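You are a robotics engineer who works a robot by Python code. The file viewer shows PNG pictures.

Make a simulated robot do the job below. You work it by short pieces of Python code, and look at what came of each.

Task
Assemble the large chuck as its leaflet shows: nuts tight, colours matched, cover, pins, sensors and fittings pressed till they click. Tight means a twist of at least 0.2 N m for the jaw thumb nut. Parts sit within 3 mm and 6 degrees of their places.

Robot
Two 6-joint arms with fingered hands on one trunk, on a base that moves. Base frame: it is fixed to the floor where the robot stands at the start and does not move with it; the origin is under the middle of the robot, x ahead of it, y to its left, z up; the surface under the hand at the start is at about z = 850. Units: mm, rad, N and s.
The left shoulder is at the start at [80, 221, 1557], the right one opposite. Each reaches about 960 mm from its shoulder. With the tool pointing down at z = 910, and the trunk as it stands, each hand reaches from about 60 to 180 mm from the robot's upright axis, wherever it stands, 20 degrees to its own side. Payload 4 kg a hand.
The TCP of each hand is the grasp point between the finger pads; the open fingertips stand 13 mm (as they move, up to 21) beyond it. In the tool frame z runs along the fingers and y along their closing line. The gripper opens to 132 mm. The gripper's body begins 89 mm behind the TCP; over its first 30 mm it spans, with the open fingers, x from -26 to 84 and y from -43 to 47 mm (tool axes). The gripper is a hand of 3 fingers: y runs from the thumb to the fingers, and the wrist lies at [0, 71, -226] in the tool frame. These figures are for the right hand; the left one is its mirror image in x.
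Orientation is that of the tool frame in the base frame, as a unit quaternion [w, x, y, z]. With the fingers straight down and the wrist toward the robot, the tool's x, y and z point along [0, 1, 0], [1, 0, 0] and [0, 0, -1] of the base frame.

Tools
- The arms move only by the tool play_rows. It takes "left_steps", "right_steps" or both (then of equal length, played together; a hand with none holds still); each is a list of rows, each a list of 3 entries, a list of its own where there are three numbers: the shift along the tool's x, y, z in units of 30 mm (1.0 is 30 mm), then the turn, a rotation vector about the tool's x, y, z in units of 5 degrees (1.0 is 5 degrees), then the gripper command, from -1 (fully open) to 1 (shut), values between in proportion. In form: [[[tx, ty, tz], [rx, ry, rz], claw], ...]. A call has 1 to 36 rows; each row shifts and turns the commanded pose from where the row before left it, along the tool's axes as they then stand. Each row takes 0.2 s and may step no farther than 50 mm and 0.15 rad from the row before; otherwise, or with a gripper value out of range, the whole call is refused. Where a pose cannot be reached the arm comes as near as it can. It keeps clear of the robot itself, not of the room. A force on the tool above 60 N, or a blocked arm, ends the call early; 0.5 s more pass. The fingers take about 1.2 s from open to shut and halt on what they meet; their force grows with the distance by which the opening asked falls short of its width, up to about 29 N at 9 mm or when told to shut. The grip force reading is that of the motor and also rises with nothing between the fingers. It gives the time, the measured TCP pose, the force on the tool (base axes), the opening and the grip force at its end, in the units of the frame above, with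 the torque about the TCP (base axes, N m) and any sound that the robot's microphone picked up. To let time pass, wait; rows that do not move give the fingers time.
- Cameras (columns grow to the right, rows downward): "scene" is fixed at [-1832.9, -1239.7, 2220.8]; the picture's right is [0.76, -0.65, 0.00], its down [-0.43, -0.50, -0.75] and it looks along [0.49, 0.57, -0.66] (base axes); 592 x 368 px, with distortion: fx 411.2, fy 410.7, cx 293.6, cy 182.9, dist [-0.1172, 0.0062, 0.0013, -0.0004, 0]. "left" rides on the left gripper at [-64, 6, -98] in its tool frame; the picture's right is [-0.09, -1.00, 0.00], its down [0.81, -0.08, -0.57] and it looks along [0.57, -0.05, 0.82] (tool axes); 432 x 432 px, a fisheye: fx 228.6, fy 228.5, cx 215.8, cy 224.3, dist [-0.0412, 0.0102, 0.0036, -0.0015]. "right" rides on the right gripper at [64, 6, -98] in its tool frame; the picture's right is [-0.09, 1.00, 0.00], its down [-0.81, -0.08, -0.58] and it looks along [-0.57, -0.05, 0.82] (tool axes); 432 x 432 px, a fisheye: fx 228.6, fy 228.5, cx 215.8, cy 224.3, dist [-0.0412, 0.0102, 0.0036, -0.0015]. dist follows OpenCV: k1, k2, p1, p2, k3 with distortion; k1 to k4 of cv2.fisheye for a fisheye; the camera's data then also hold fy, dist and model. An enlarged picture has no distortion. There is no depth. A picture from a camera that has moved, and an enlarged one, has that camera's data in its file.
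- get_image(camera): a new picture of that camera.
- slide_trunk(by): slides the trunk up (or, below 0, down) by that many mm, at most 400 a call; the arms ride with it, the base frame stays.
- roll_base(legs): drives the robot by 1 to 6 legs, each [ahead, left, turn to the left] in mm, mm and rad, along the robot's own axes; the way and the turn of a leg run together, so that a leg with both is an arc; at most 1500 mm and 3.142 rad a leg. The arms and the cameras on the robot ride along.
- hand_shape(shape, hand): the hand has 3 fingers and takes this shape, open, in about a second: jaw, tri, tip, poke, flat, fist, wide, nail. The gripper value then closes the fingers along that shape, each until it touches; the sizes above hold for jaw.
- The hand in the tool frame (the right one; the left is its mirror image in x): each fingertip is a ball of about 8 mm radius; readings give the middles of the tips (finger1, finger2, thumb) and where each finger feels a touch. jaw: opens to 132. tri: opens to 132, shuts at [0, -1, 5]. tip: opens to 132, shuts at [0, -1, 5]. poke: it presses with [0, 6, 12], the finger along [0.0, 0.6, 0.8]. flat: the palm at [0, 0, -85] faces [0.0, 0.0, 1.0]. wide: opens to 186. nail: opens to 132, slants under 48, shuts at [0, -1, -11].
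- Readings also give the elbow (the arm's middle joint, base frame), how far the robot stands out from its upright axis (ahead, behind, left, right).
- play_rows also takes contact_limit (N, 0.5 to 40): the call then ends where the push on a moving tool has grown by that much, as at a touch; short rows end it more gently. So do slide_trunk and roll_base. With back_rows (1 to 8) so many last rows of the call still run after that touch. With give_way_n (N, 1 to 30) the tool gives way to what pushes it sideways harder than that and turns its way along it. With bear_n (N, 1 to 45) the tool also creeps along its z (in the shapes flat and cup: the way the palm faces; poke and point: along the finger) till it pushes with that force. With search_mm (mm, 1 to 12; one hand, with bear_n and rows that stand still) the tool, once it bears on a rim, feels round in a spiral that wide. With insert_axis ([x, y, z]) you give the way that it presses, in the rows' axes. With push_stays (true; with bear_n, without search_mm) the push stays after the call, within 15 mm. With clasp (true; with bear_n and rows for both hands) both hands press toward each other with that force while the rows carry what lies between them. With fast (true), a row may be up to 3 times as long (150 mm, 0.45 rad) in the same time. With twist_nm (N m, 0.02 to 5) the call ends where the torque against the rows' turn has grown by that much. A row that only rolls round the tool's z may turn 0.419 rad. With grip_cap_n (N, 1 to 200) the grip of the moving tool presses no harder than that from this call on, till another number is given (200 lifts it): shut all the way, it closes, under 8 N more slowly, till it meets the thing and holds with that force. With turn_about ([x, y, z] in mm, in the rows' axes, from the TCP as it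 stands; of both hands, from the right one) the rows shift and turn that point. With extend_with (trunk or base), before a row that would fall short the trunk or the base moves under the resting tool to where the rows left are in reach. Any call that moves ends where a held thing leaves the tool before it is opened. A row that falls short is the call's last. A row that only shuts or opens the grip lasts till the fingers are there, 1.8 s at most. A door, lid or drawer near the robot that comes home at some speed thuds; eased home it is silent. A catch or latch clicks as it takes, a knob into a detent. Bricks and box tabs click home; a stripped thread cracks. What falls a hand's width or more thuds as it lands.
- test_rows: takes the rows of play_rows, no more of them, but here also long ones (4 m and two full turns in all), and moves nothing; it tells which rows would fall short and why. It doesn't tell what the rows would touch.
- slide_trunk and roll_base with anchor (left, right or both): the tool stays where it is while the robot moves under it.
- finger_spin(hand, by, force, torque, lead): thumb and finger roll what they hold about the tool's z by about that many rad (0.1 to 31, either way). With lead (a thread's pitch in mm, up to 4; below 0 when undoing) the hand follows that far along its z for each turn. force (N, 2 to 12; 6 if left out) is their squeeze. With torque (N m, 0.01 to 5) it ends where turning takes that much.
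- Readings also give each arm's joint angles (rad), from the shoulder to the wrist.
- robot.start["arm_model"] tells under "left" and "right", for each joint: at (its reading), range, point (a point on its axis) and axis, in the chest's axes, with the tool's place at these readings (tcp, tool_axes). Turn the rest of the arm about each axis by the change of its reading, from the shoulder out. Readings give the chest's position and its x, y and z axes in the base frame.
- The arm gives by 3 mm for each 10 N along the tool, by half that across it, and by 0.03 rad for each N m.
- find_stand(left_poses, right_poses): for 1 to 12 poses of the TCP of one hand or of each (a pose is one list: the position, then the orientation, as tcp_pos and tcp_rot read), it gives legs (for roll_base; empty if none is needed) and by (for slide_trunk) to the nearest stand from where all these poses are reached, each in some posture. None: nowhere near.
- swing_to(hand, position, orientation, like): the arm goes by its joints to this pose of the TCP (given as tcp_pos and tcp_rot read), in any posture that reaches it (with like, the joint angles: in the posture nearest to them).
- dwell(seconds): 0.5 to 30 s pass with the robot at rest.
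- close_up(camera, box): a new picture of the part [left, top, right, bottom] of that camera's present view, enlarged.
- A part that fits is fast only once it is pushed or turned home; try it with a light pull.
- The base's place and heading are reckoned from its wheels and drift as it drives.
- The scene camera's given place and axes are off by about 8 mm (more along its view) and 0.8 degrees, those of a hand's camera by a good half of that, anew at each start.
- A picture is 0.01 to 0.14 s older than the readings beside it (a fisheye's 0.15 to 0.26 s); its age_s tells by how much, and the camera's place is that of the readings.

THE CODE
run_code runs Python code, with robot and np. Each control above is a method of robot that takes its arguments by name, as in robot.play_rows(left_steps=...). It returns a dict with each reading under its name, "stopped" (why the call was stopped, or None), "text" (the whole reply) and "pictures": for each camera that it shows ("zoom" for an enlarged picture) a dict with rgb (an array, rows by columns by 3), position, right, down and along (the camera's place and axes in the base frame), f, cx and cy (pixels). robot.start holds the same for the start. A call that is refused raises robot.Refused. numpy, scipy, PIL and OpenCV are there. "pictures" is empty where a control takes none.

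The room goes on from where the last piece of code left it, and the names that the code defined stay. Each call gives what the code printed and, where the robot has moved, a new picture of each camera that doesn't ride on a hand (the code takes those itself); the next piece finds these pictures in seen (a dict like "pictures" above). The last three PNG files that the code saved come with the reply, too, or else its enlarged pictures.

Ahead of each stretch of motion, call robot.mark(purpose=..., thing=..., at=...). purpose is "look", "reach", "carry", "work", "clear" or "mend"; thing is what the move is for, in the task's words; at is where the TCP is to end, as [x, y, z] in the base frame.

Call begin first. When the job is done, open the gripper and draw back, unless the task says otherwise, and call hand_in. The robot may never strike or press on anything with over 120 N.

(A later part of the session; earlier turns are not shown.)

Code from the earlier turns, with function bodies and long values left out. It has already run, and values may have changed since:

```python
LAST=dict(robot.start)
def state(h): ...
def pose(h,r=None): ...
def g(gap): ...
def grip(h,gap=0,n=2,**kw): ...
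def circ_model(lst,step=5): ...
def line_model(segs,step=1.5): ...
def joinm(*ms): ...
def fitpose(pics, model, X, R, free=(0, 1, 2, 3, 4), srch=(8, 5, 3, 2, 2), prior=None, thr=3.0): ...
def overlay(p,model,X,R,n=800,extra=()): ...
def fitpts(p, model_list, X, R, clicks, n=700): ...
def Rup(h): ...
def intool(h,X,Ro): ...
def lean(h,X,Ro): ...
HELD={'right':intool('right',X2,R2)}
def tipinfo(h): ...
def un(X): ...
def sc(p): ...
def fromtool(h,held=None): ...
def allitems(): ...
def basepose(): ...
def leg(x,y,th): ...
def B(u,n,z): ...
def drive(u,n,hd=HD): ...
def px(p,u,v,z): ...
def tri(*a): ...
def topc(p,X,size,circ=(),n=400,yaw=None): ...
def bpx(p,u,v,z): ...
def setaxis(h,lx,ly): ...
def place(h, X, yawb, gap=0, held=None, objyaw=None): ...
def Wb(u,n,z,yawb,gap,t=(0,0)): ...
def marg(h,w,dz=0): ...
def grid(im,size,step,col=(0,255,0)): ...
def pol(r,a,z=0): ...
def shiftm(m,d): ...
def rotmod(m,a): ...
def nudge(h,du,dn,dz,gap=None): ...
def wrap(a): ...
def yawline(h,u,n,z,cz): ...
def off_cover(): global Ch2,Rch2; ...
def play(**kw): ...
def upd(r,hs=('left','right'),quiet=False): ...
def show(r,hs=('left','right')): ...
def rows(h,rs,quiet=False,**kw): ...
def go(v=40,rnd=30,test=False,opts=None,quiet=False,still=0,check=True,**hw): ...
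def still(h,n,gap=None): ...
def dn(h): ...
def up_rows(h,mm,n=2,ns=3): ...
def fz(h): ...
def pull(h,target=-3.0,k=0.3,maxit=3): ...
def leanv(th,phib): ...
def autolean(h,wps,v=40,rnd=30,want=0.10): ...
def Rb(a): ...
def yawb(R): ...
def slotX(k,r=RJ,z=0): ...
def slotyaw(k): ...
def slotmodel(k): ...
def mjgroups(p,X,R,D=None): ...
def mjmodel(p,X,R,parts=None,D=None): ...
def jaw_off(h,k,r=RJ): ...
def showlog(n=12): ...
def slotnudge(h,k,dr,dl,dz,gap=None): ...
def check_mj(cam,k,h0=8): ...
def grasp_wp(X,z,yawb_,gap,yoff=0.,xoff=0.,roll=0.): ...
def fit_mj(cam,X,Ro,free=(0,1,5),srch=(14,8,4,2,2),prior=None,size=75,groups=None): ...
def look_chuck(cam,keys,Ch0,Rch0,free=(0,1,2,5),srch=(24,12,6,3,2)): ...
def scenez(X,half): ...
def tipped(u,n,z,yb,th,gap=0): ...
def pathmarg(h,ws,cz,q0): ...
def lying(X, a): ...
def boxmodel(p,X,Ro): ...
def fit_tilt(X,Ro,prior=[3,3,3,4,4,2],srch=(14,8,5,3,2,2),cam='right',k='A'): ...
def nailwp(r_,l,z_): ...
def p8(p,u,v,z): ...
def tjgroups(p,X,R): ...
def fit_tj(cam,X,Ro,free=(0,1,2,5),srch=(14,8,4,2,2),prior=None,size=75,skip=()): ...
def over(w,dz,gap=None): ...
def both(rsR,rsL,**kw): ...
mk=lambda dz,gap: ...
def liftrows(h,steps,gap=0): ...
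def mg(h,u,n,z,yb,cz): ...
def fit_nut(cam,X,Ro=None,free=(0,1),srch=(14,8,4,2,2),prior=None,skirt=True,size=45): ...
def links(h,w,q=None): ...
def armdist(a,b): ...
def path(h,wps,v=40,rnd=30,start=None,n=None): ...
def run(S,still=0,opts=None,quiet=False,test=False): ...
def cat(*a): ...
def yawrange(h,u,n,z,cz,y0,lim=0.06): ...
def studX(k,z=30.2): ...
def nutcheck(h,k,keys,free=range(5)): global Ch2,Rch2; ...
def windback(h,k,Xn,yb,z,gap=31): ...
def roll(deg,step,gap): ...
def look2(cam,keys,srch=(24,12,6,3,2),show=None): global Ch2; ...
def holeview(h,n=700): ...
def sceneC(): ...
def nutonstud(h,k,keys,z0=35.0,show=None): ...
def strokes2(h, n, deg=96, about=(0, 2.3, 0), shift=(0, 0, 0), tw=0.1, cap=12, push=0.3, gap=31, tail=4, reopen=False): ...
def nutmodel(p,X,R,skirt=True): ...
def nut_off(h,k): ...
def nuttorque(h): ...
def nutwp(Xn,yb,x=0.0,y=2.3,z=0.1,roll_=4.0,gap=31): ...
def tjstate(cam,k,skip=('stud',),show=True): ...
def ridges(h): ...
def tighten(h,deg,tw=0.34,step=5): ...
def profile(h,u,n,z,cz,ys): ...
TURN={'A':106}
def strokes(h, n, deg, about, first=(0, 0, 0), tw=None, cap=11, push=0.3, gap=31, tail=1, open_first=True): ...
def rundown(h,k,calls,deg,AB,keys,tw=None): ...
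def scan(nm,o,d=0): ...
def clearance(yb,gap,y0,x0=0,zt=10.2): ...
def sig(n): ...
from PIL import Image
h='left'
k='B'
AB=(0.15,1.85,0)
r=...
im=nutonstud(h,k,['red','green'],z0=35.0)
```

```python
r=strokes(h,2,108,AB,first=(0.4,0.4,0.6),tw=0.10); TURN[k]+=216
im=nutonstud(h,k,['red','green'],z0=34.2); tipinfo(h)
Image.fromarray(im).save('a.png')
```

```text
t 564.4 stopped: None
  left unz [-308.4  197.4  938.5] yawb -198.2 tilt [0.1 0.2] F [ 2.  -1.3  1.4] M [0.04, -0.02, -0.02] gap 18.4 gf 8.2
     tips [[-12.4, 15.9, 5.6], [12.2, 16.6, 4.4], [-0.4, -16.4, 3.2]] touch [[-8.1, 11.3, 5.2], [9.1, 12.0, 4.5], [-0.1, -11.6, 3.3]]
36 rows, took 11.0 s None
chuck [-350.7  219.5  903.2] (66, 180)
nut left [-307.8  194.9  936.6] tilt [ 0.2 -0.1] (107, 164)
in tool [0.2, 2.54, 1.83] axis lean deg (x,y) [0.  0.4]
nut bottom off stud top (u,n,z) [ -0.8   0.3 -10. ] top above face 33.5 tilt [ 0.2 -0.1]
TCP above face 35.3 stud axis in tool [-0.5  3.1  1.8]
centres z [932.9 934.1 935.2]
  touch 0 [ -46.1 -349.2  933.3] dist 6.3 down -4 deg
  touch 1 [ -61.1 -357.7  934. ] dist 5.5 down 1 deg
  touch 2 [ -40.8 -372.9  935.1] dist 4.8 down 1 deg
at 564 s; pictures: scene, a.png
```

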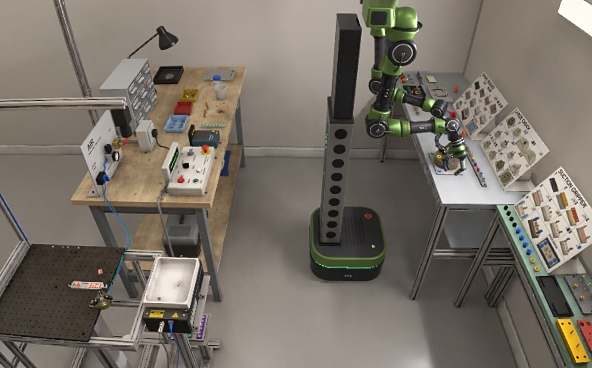

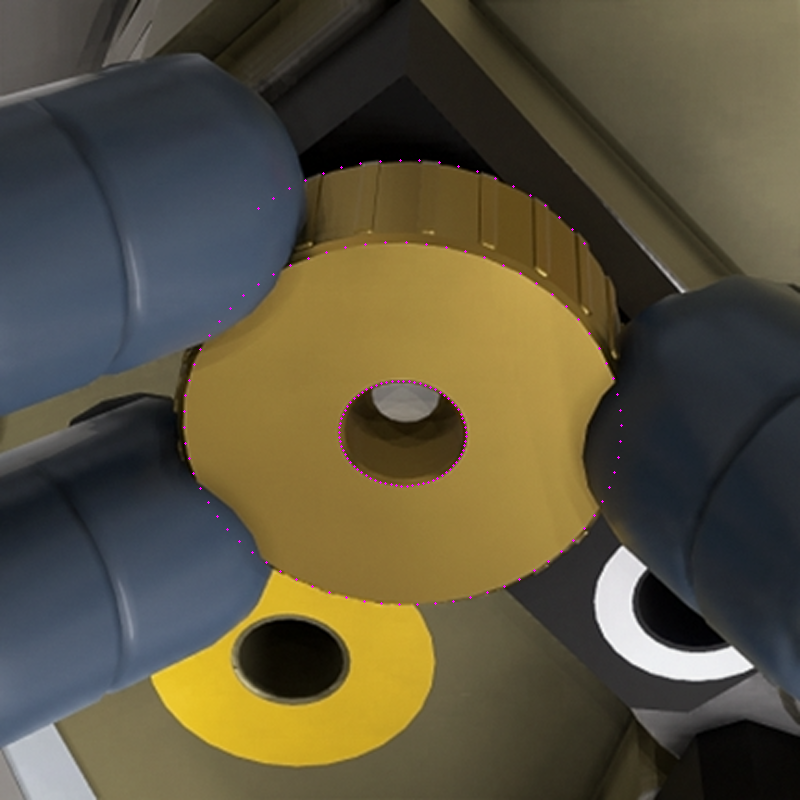

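```python
r=strokes(h,2,108,AB,first=(-0.3,0.3,0.0),tw=0.10)
print(r['stopped'])
im=nutonstud(h,k,['yellow','green'],z0=33.8,show='b.png'); tipinfo(h); nuttorque(h); ridges(h)
Image.fromarray(im).save('a.png')
```

```text
t 574.8 stopped: stopped in row 33 (left hand): the torque grew by the amount asked; the commanded pose is now the measured one
  left unz [-305.8  196.7  937.6] yawb -134.6 tilt [0.6 0.5] F [-1.1 -0.2  2.9] M [-0.05, 0.04, -0.12] gap 17.8 gf 11.0
     tips [[-11.5, 16.8, 4.6], [12.1, 14.6, 4.7], [-0.5, -16.5, 2.4]] touch [[-8.4, 13.0, 5.4], [7.7, 11.1, 5.2], [-0.7, -9.8, 3.9]]
36 rows, took 10.4 s None
stopped in row 33 (left hand): the torque grew by the amount asked; the commanded pose is now the measured one
chuck [-351.6  218.8  902.2] (39, 180)
nut left [-306.2  192.8  935.7] tilt [ 1.9 -3.5] (109, 164)
in tool [-2.49, 3.05, 1.91] axis lean deg (x,y) [-4.5  1.5]
nut bottom off stud top (u,n,z) [  1.2  -0.3 -10. ] top above face 33.5 tilt [ 1.9 -3.5]
TCP above face 35.4 stud axis in tool [-0.5  3.4  1.9]
centres z [933.2 932.8 935. ]
  touch 0 [ -59.6 -353.5  932.4] dist 5.0 down 10 deg
  touch 1 [ -56.2 -369.4  932.4] dist 5.6 down 5 deg
  touch 2 [ -36.2 -359.1  933.6] dist 6.9 down 12 deg
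  torque on nut -0.124 F tool [ 0.6  0.9 -2.9]
  ridge phase 11.9 (of 15), strength 0.42
at 575 s; pictures: scene, b.png, a.png
```

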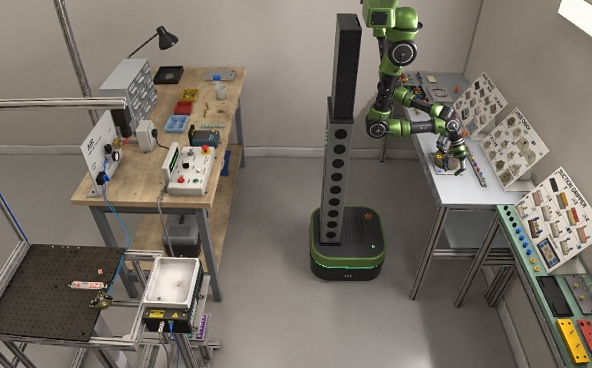

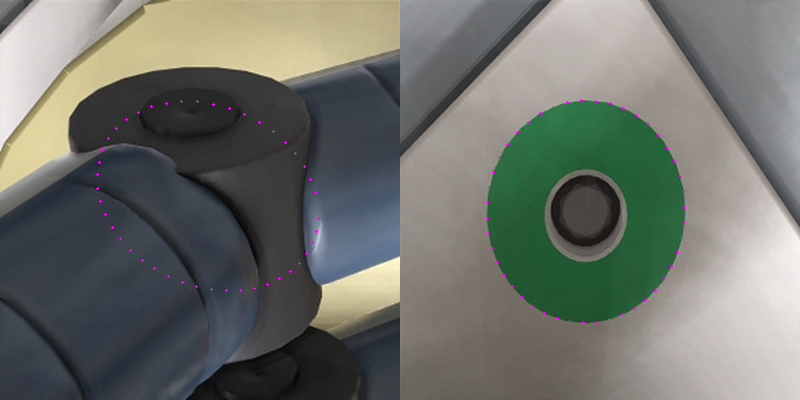

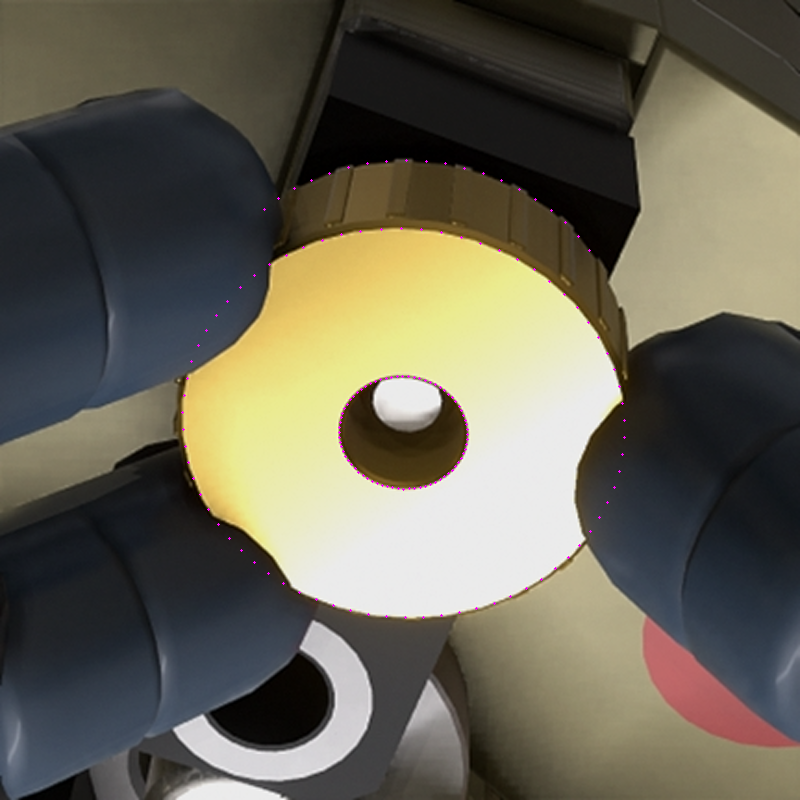

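```python
TURN[k]+=108+45
s0=state(h); so=s0.copy(); so[6]=31
Xs=studX(k,33.6)
w=nutwp(Xs,-132,x=0.2,y=2.6,z=0.3)
S=np.array([s0,so,so,(so+w)/2,w])
r=run(dict(left=S),still=3)
im=nutonstud(h,k,['red','green'],z0=33.6,show='b.png'); tipinfo(h); nuttorque(h); ridges(h)
Image.fromarray(im).save('a.png')
```

```text
t 577.3 stopped: None
  left unz [-304.9  194.4  934.9] yawb -131.9 tilt [-0.6  3.7] F [-0.2 -0.1 -0.1] M [-0.01, 0.0, -0.02] gap 32.4 gf 0.0
     miss left [ 0.9 -1.1 -1. ] [ 0.1  0.  -0.3]
chuck [-350.4  219.6  901.7] (56, 180)
nut left [-306.5  194.3  935.4] tilt [ 0.2 -0.1] (140, 165)
in tool [1.04, 1.26, -0.48] axis lean deg (x,y) [-0.2  3.7]
nut bottom off stud top (u,n,z) [ 0.2 -0.3 -9.7] top above face 33.8 tilt [ 0.2 -0.1]
TCP above face 33.2 stud axis in tool [ 1.5  1.2 -0.5]
centres z [931.2 931.4 929.3]
  torque on nut -0.020 F tool [0.  0.2 0.2]
  ridge phase 9.5 (of 15), strength 0.44
at 577 s; pictures: scene, b.png, a.png
```

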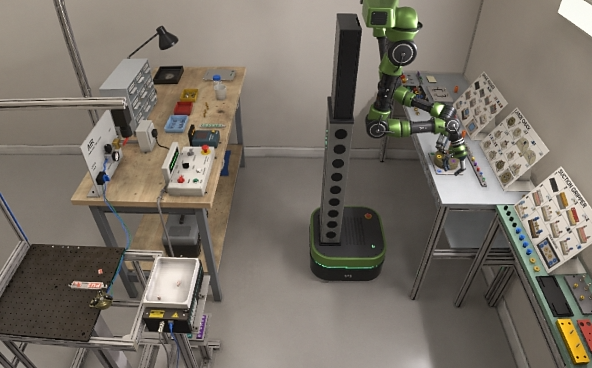

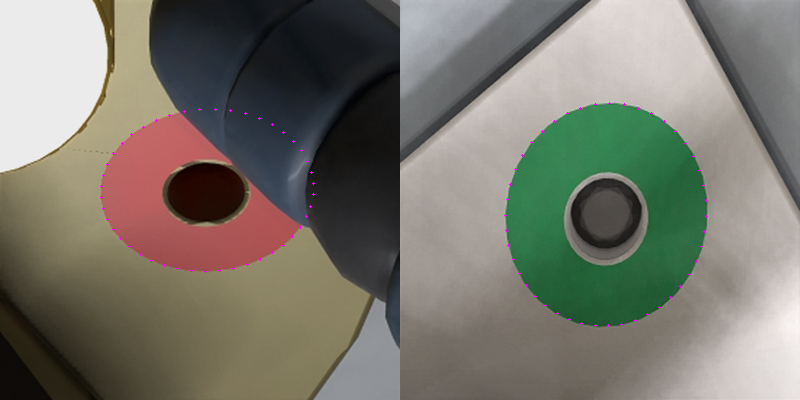

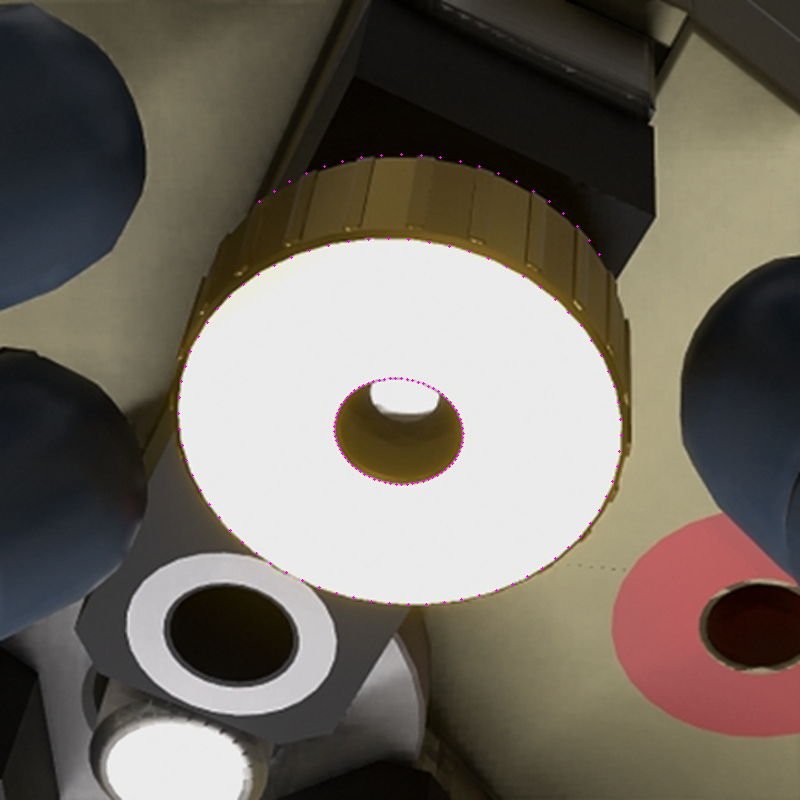

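```python
rs=[[[0.85/30,-1.35/30,-0.8/30],[0,0,0],g(31)]]+still(h,4,0)
r=rows(h,rs,grip_cap_n=30)
im=nutonstud(h,k,['red','green'],z0=33.6); tipinfo(h); nuttorque(h); ridges(h)
Image.fromarray(im).save('a.png')
```

```text
t 579.1 stopped: None
  left unz [-304.3  195.7  936.4] yawb -131.8 tilt [-0.5  3.7] F [-0.7  0.1  0.3] M [-0.03, 0.02, -0.05] gap 19.7 gf 20.8
     tips [[-12.6, 16.5, 4.2], [12.4, 15.9, 4.5], [0.0, -17.0, 2.9]] touch [[-8.2, 11.9, 4.1], [8.0, 12.8, 5.7], [0.8, -11.3, 3.7]]
chuck [-350.6  218.6  902. ] (43, 180)
nut left [-306.6  193.4  935.8] tilt [ 0.2 -0.3] (112, 164)
in tool [-0.16, 3.2, 0.83] axis lean deg (x,y) [-0.4  3.8]
nut bottom off stud top (u,n,z) [ 0.2 -0.2 -9.7] top above face 33.8 tilt [ 0.2 -0.3]
TCP above face 34.4 stud axis in tool [0.2 3.2 0.8]
centres z [933.3 933.  932.4]
  touch 0 [ -58.9 -352.5  933.1] dist 6.4 down 2 deg
  touch 1 [ -57.6 -368.7  931.6] dist 5.5 down 15 deg
  touch 2 [ -34.6 -358.1  932. ] dist 5.8 down 4 deg
  torque on nut -0.052 F tool [ 0.6  0.4 -0.2]
  ridge phase 9.6 (of 15), strength 0.42
at 579 s; pictures: scene, a.png
```

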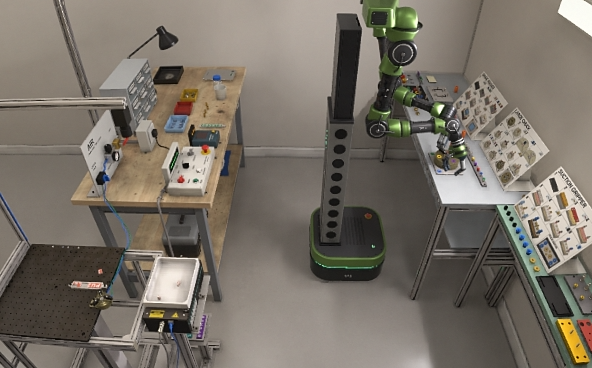

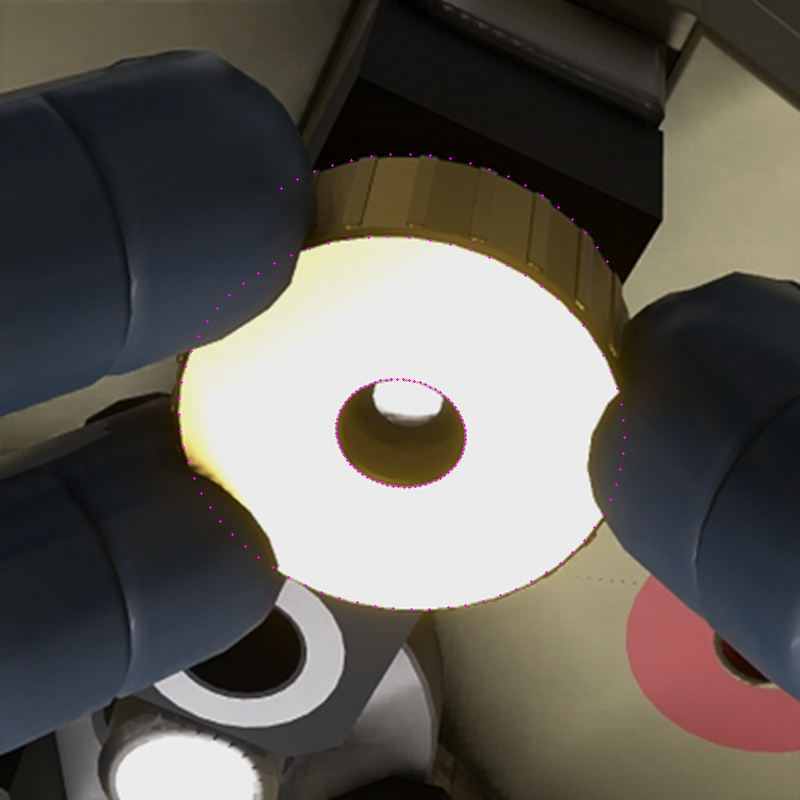

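```python
im=tighten(h,22,tw=0.26); tipinfo(h)
Image.fromarray(im).save('a.png')
```

```text
t 581.6 stopped: None
  left unz [-306.8  199.   936.4] yawb -153.6 tilt [-0.9  3.9] F [-1.5  2.7  0.7] M [0.01, 0.05, 0.25] gap 19.8 gf 29.1
     tips [[-11.4, 16.5, 5.5], [11.2, 14.0, 3.8], [0.4, -15.9, 2.5]] touch [[-8.9, 12.9, 4.3], [6.6, 11.1, 4.2], [-0.2, -9.5, 2.7]]
turned 21.7 None
nut left [-306.   195.1  936.2] tilt [ 1.7 -1.3] (105, 164)
in tool [-2.5, 3.1, 0.36] axis lean deg (x,y) [-0.3  4. ]
  torque on nut 0.246 F tool [ 2.6 -1.7 -0.7]
  ridge phase 2.1 (of 15), strength 0.46
centres z [931.6 933.9 933. ]
  touch 0 [ -55.5 -351.3  932.7] dist 4.5 down -13 deg
  touch 1 [ -57.3 -366.8  933.1] dist 5.5 down 8 deg
  touch 2 [ -35.7 -365.   933.1] dist 6.4 down -2 deg
at 582 s; pictures: scene, a.png
```

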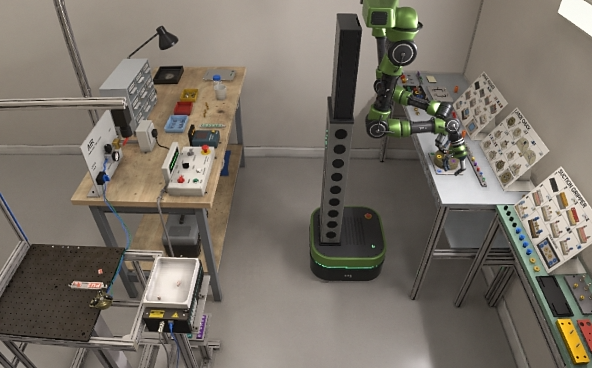

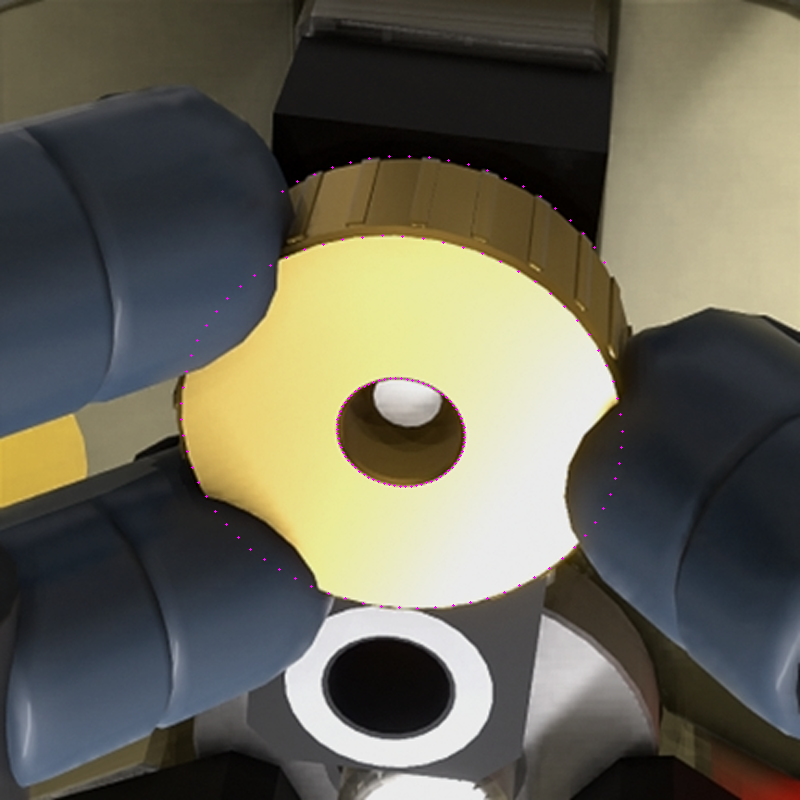

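```python
im=tighten(h,5,tw=0.12); tipinfo(h)
Image.fromarray(im).save('a.png')
```

```text
t 582.5 stopped: None
  left unz [-307.6  198.6  937.9] yawb -158.5 tilt [-0.9  3.7] F [-1.9  2.3 -0.1] M [0.02, 0.05, 0.21] gap 19.5 gf 28.8
     tips [[-11.4, 16.5, 5.5], [11.8, 13.6, 4.4], [0.4, -15.9, 2.5]] touch [[-8.3, 13.5, 5.0], [7.7, 10.1, 3.5], [0.2, -9.7, 3.2]]
turned 4.9 None
nut left [-306.3  194.7  937.3] tilt [ 1.9 -1.5] (100, 164)
in tool [-2.71, 3.15, 0.7] axis lean deg (x,y) [-0.3  3.9]
  torque on nut 0.205 F tool [ 2.7 -1.5  0.1]
  ridge phase 13.6 (of 15), strength 0.48
centres z [933.  934.7 934.6]
  touch 0 [ -56.  -351.2  933.4] dist 4.3 down -6 deg
  touch 1 [ -57.8 -367.5  935.3] dist 5.5 down -6 deg
  touch 2 [ -36.6 -366.6  934.2] dist 6.2 down 3 deg
at 583 s; pictures: scene, a.png
```

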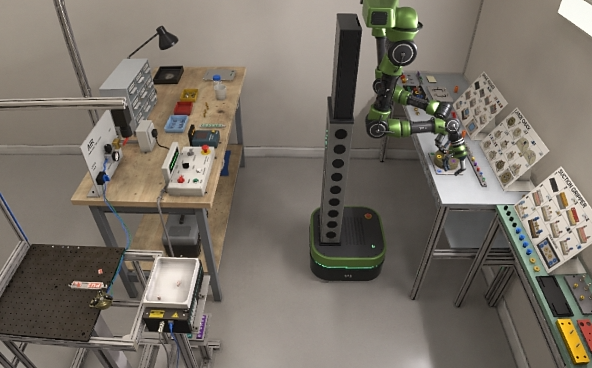

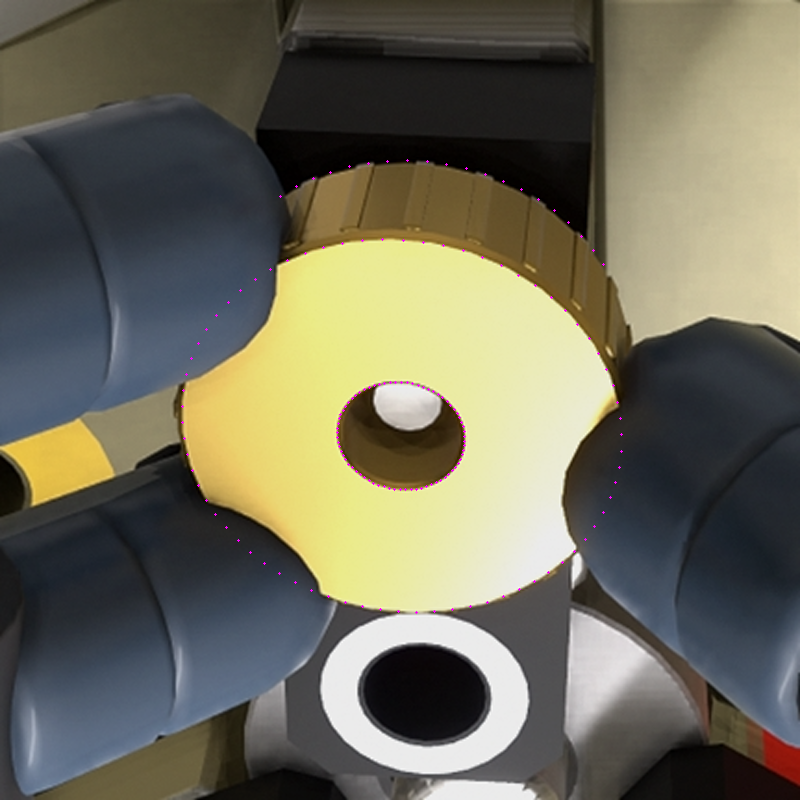

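```python
a=HELD[h][0]; y0=state(h)[3]
rs=[[[0.7/30,-0.3/30,0],[0,0,4/5],g(0)]]*2+still(h,4,0)
r=rows(h,rs,twist_nm=0.14,turn_about=[float(a[0]),float(a[1]),0]); print('turned %.1f'%(y0-state(h)[3]),r.get('heard'))
T,R=pose(h)
X,Ro,im=fit_nut(h,T+R@(a+[-1,0,0]),np.eye(3),free=(0,1))
X,Ro,im=fit_nut(h,X,np.eye(3),free=range(5),prior=[2,2,2,2,2,2],srch=(6,4,2,2)); HELD[h]=lean(h,X,Ro); nuttorque(h); ridges(h); tipinfo(h)
print({k_:v for k_,v in LAST.items() if 'torque' in k_ or 'mean' in k_})
Image.fromarray(im).save('a.png')
```

```text
t 583.8 stopped: None
  left unz [-308.2  197.2  936.6] yawb -166.8 tilt [-0.8  3.9] F [-2.2  0.7  0.4] M [-0.02, -0.03, -0.03] gap 18.5 gf 28.8
     tips [[-12.7, 19.7, 4.5], [13.0, 7.9, 3.0], [-0.1, -14.9, 1.8]] touch [[-11.0, 13.8, 3.5], [7.5, 6.2, 3.3], [-1.9, -10.0, 2.7]]
turned 8.3 None
nut left [-303.4  192.5  935.9] tilt [0. 0.] (48, 164)
nut left [-303.2  192.5  935.9] tilt [ 5.3 -2.5] (102, 164)
in tool [-5.95, 3.4, 0.59] axis lean deg (x,y) [-3.3  4.2]
  torque on nut -0.037 F tool [ 2.3 -0.1 -0.3]
  ridge phase 13.1 (of 15), strength 0.49
centres z [932.6 934.6 934. ]
  touch 0 [ -54.6 -346.8  933.4] dist 6.2 down -7 deg
  touch 1 [ -56.2 -366.8  933.9] dist 5.8 down 6 deg
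  touch 2 [ -37.5 -365.7  933.3] dist 5.3 down 8 deg
{'left_ft_torque': [-0.02, -0.03, -0.03], 'right_ft_torque': [0.0, -0.01, 0.02], 'left_mean force': [-0.92, -2.12, 0.37], 'right_mean force': [-0.14, -0.21, 0.03]}
at 584 s; pictures: scene, a.png
```

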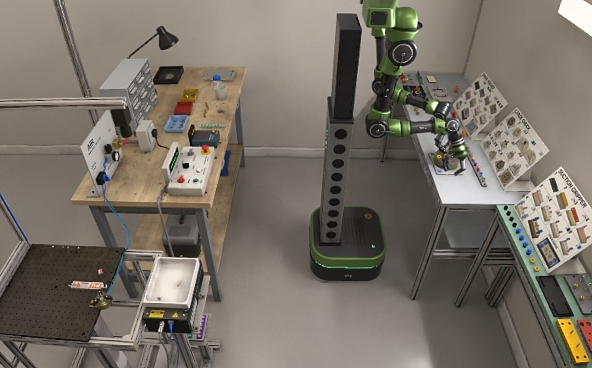

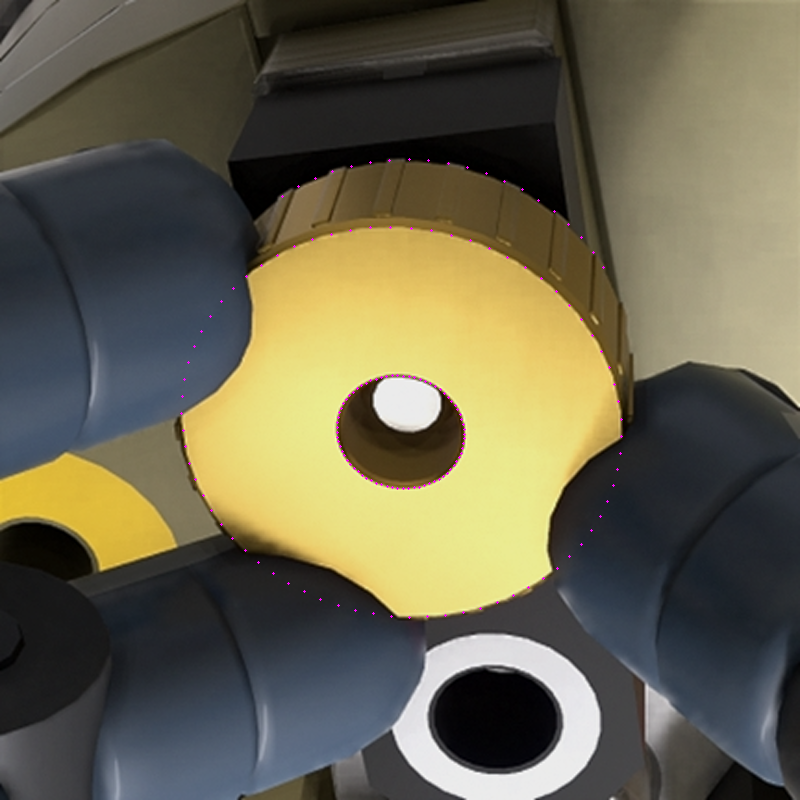

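```python
robot.mark(purpose='mend',thing='thumb nut',at=[float(x) for x in studX(k,34)])
r=rows(h,[mk(0,22),mk(0,26),mk(0,31)]+still(h,3,31))
print(r.get('heard'))
im=nutonstud(h,k,['red','green'],z0=33.6,show='b.png'); tipinfo(h); ridges(h)
Image.fromarray(im).save('a.png')
```

```text
t 585.8 stopped: None
  left unz [-306.8  198.2  936.7] yawb -166.7 tilt [-0.9  3.8] F [-1.1  0.2  0.5] M [0.01, 0.02, -0.03] gap 30.5 gf 0.0
None
chuck [-350.1  219.6  901.9] (51, 180)
nut left [-305.8  195.1  935.6] tilt [ 0.2 -0.2] (128, 164)
in tool [-1.76, 2.7, 1.14] axis lean deg (x,y) [2.2 3.2]
nut bottom off stud top (u,n,z) [ 0.6  0.5 -9.8] top above face 33.7 tilt [ 0.2 -0.2]
TCP above face 34.8 stud axis in tool [-1.2  3.3  1.2]
centres z [931.8 934.2 931.6]
  ridge phase 12.8 (of 15), strength 0.44
at 586 s; pictures: scene, b.png, a.png
```

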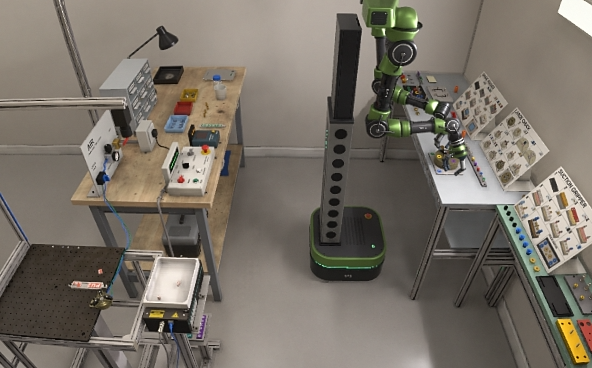

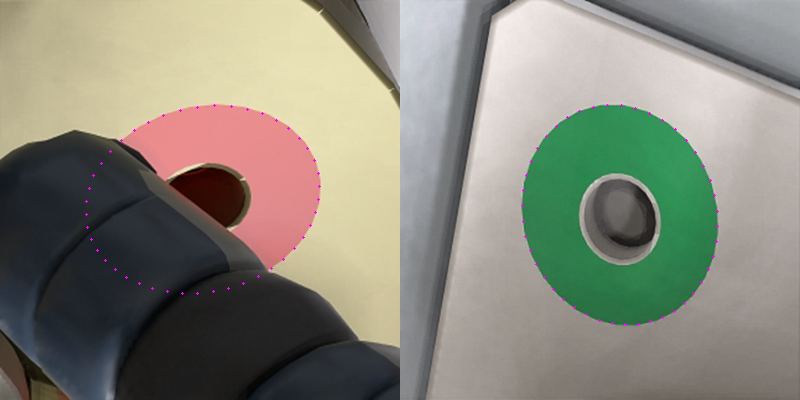

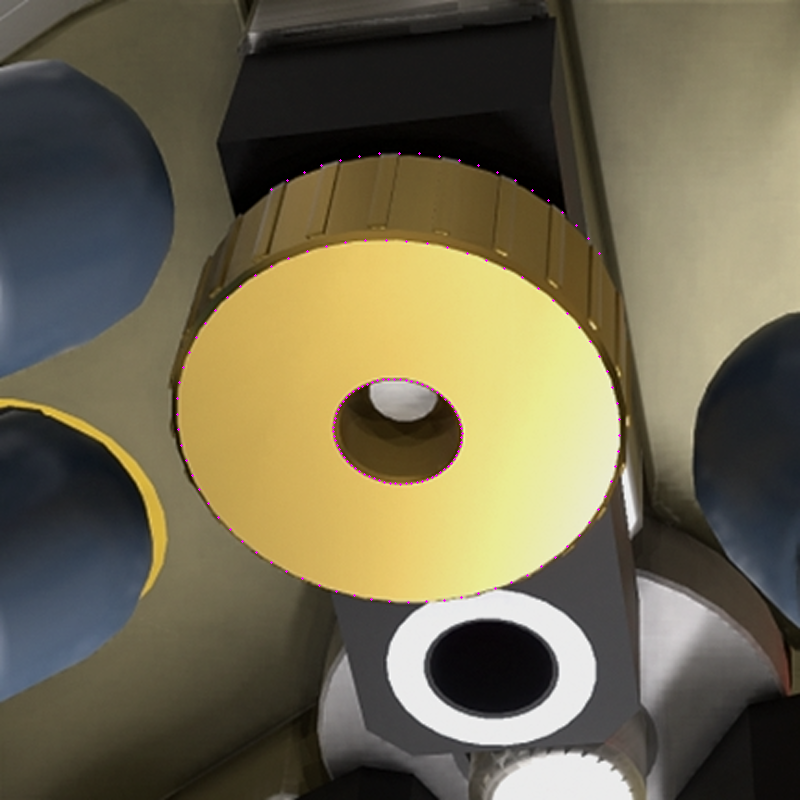

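```python
Xs=fromtool(h)[0]*0.5+studX(k,33.7)*0.5
s0=state(h)
ws=[nutwp(Xs,yb,x=x_,y=2.8,z=0.6) for yb,x_ in ((-160,-0.6),(-152,0.3),(-144,1.1),(-136,1.7),(-131,1.9))]
S=np.array([s0]+ws)
r=run(dict(left=S),still=3)
im=nutonstud(h,k,['red','green'],z0=33.6); tipinfo(h); ridges(h)
Image.fromarray(im).save('a.png')
```

```text
t 587.5 stopped: None
  left unz [-303.5  195.3  937. ] yawb -131.2 tilt [-0.5  4.3] F [ 0.2 -0.1  0.1] M [-0.03, -0.01, 0.05] gap 30.5 gf 0.0
     miss left [-0.8  0.   1. ] [-0.2  0.1  0.3]
chuck [-350.2  219.5  902.6] (53, 180)
nut left [-306.   194.8  936.5] tilt [ 0.3 -0.1] (137, 164)
in tool [1.28, 2.17, 0.68] axis lean deg (x,y) [-0.4  4.1]
nut bottom off stud top (u,n,z) [ 0.5  0.3 -9.7] top above face 33.8 tilt [ 0.3 -0.1]
TCP above face 34.4 stud axis in tool [1.4 2.8 0.7]
centres z [933.2 934.5 931.3]
  ridge phase 13.4 (of 15), strength 0.46
at 588 s; pictures: scene, a.png
```

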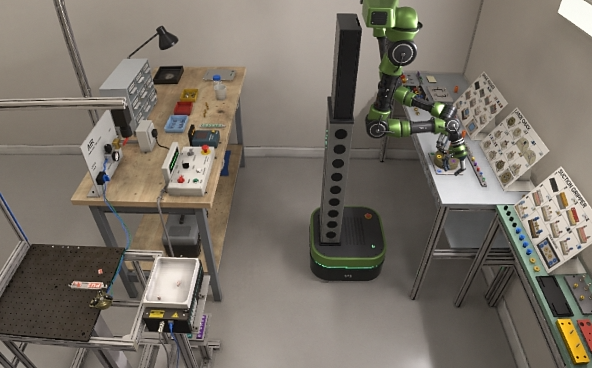

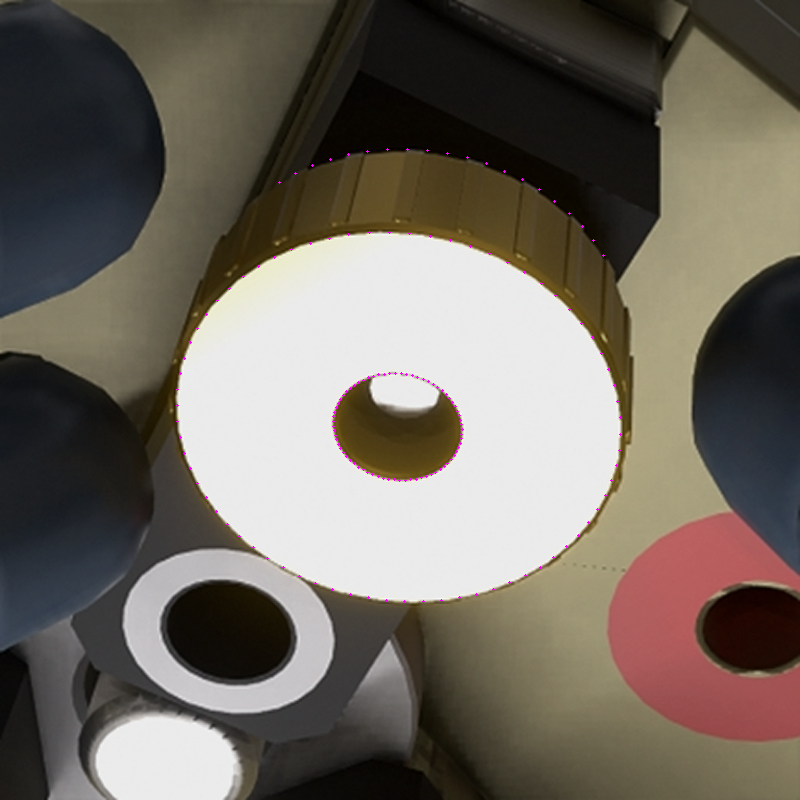

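```python
rs=[[[-0.6/30,-0.7/30,0.1/30],[0,0,0],g(31)]]+still(h,5,0)
r=rows(h,rs,grip_cap_n=30)
im=nutonstud(h,k,['red','green'],z0=33.6); tipinfo(h); nuttorque(h); ridges(h)
Image.fromarray(im).save('a.png')
```

```text
t 589.7 stopped: None
  left unz [-302.1  195.   935.9] yawb -131.2 tilt [-0.5  4.3] F [ 0.4 -0.1  0.2] M [-0.04, -0.03, 0.0] gap 17.5 gf 26.3
     tips [[-12.1, 13.2, 3.3], [12.5, 18.8, 4.5], [-0.3, -14.2, 2.7]] touch [[-6.4, 10.5, 4.1], [10.4, 14.8, 4.3], [0.0, -8.6, 3.1]]
chuck [-350.4  219.3  902.3] (44, 180)
nut left [-307.2  194.4  936.5] tilt [-1.  -0.3] (113, 164)
in tool [2.91, 4.29, -0.32] axis lean deg (x,y) [0.2 5.3]
nut bottom off stud top (u,n,z) [-0.3  0.1 -9.3] top above face 34.2 tilt [-1.  -0.3]
TCP above face 33.5 stud axis in tool [ 2.5  3.9 -0.4]
centres z [933.6 932.7 932.1]
  touch 0 [ -56.4 -352.1  932.6] dist 6.4 down 9 deg
  touch 1 [ -58.1 -369.4  932.7] dist 4.5 down 1 deg
  touch 2 [ -36.6 -355.5  932.1] dist 5.6 down -0 deg
  torque on nut 0.001 F tool [-0.3 -0.2 -0.2]
  ridge phase 14.9 (of 15), strength 0.23
at 590 s; pictures: scene, a.png
```

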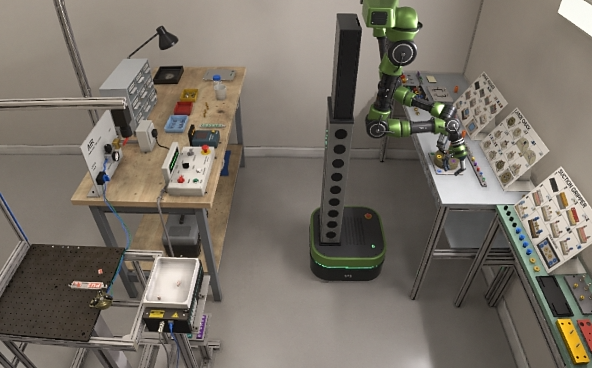

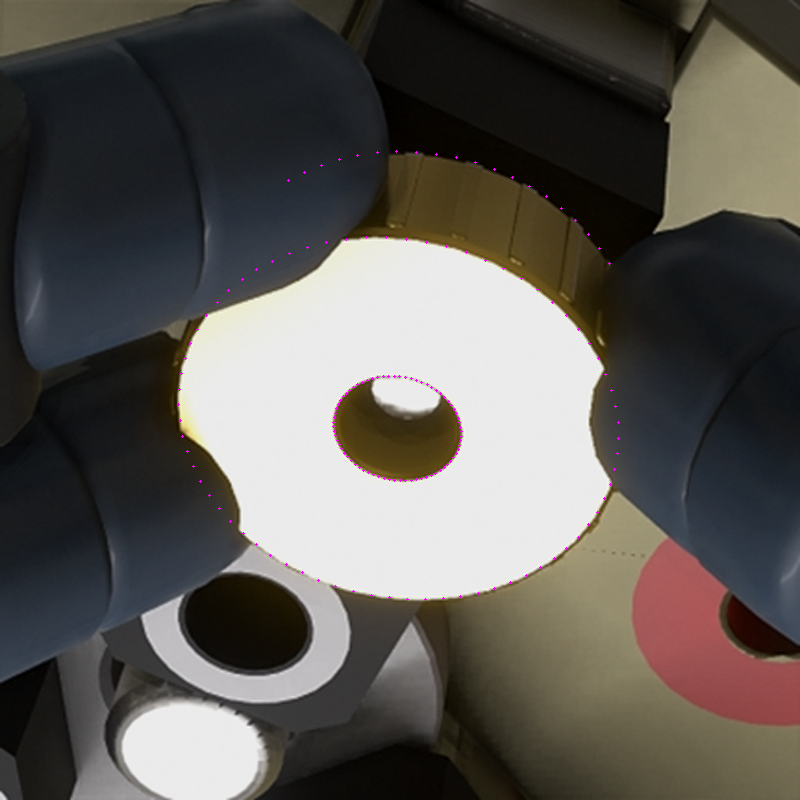

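```python
robot.mark(purpose='work',thing='thumb nut',at=[float(x) for x in studX(k,34)])
a=HELD[h][0]; y0=state(h)[3]
r=rows(h,roll(20,4,0)+still(h,3,0),twist_nm=0.33,turn_about=[2.0,3.6,0]); print('turned %.1f'%(y0-state(h)[3]),r.get('heard'))
im=nutonstud(h,k,['green'],z0=33.6); tipinfo(h); nuttorque(h); ridges(h)
Image.fromarray(im).save('a.png')
```

```text
t 592.4 stopped: None
  left unz [-300.2  196.2  934.8] yawb -150.9 tilt [-0.7  3.8] F [2.8 0.3 0.3] M [-0.02, -0.04, 0.14] gap 15.3 gf 29.1
     tips [[-12.3, 2.4, 1.4], [12.4, 21.0, 5.4], [0.2, -12.7, 1.5]] touch [[-5.2, 5.4, -1.1], [9.8, 17.4, 5.2], [1.8, -7.5, 2.5]]
turned 19.6 None
chuck [-349.2  219.1  901.1] (43, 45)
nut left [-308.8  193.7  936.8] tilt [-4.8 -1.3] (91, 164)
in tool [6.32, 6.46, -1.38] axis lean deg (x,y) [4.9 7.1]
nut bottom off stud top (u,n,z) [-2.2 -0.2 -7.8] top above face 35.6 tilt [-4.8 -1.3]
TCP above face 33.7 stud axis in tool [ 3.7  4.4 -1.6]
centres z [933.3 931.1 932.5]
  touch 0 [ -47.  -349.9  936.1] dist 8.1 down -21 deg
  touch 1 [ -61.9 -362.5  931. ] dist 4.4 down 1 deg
  touch 2 [ -35.9 -359.3  931.9] dist 5.5 down 7 deg
  torque on nut 0.145 F tool [-2.3 -1.6 -0.4]
  ridge phase 13.2 (of 15), strength 0.26
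at 592 s; pictures: scene, a.png
```

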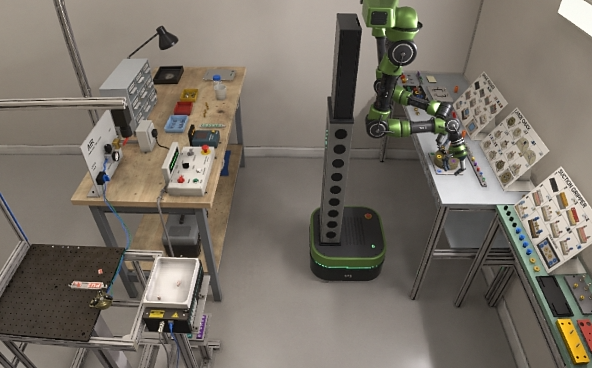

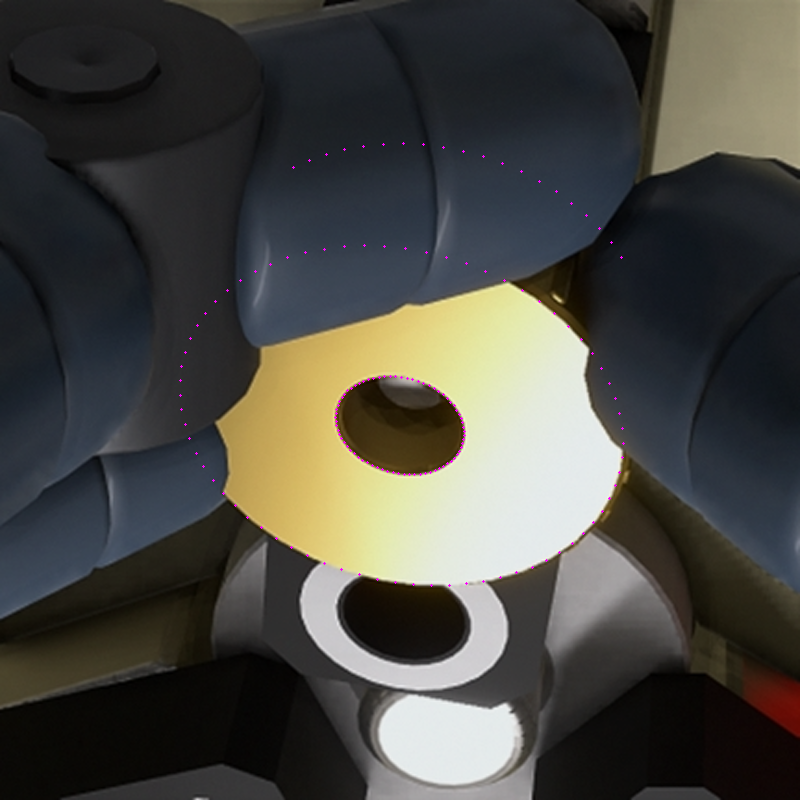

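```python
robot.mark(purpose='mend',thing='thumb nut',at=[float(x) for x in studX(k,34)])
r=rows(h,[mk(0,20),mk(0,26),mk(0,33)]+still(h,4,33))
print(r.get('heard'))
im=nutonstud(h,k,['red','green'],z0=33.6); tipinfo(h); ridges(h)
Image.fromarray(im).save('a.png')
```

```text
t 594.8 stopped: None
  left unz [-304.7  196.1  934.5] yawb -151.1 tilt [-0.6  3.9] F [ 2.  -0.1  0.2] M [-0.02, 0.02, -0.01] gap 31.9 gf 0.1
None
chuck [-352.2  219.4  901.1] (44, 180)
nut left [-308.8  194.8  934.3] tilt [-0.  0.] (134, 164)
in tool [2.94, 3.15, 0.47] axis lean deg (x,y) [1.3 3.7]
nut bottom off stud top (u,n,z) [ -0.4   0.3 -10.3] top above face 33.2 tilt [-0.  0.]
TCP above face 33.4 stud axis in tool [2.5 3.2 0.5]
centres z [931.3 931.7 929. ]
  ridge phase 13.1 (of 15), strength 0.49
at 595 s; pictures: scene, a.png
```

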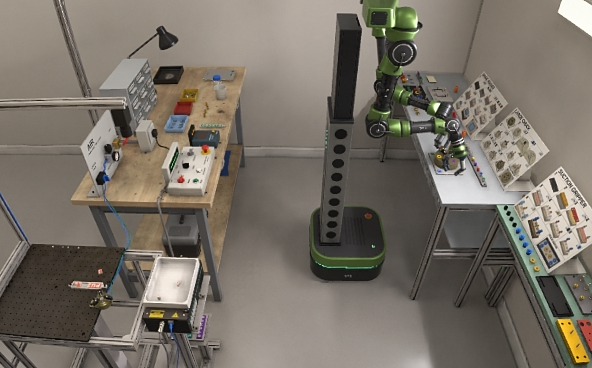

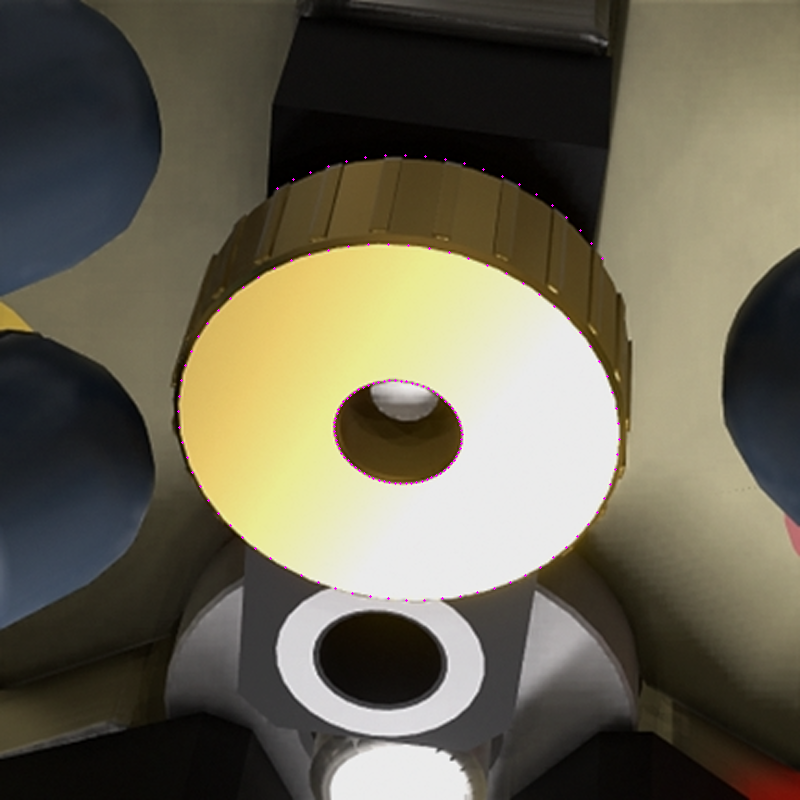

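```python
Xs=fromtool(h)[0]*0.5+studX(k,33.6)*0.5
s0=state(h)
ybs=np.linspace(-151,-90,9)[1:]
ws=[nutwp(Xs,yb,x=2.6+(0.7-2.6)*min(1,(i+1)/4),y=2.7,z=0.6+(1.2 if 0<i<6 else 0),gap=33 if i<3 else 30) for i,yb in enumerate(ybs)]
S=np.array([s0]+ws)
run(dict(left=S),still=3,test=True)
r=run(dict(left=S),still=3,opts=dict(contact_limit=5))
im=nutonstud(h,k,['yellow','green','blue'],z0=33.6); tipinfo(h); ridges(h)
Image.fromarray(im).save('a.png')
```

```text
11 every row is in reach
left fingertips at the last pose, as now bent (base frame): [[-71.0, -368.0, 934.0], [-53.0, -385.0, 934.0], [-30.0, -339.0, 931.0]]
left [0.72, 0.63, 0.55, 0.48, 0.4, 0.33, 0.27, 0.21, 0.15, 0.15, 0.15, 0.15]
t 597.3 stopped: None
  left unz [-303.4  193.1  936.5] yawb -90.2 tilt [-3.2  2.7] F [-0.  -0.3 -0.3] M [0.0, 0.01, 0.01] gap 29.2 gf 0.0
     miss left [ 2.5 -0.9  1.6] [-0.2 -0.1  0.1]
chuck [-350.9  218.7  902.3] (52, 405)
nut left [-307.7  193.9  935.6] tilt [-0.  0.] (135, 164)
in tool [0.88, 4.17, 1.14] axis lean deg (x,y) [0.  4.2]
nut bottom off stud top (u,n,z) [ -0.5   0.2 -10.2] top above face 33.3 tilt [-0.  0.]
TCP above face 34.1 stud axis in tool [0.7 3.6 1.1]
centres z [934.  931.2 931.3]
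  ridge phase 13.5 (of 15), strength 0.44
at 597 s; pictures: scene, a.png
```

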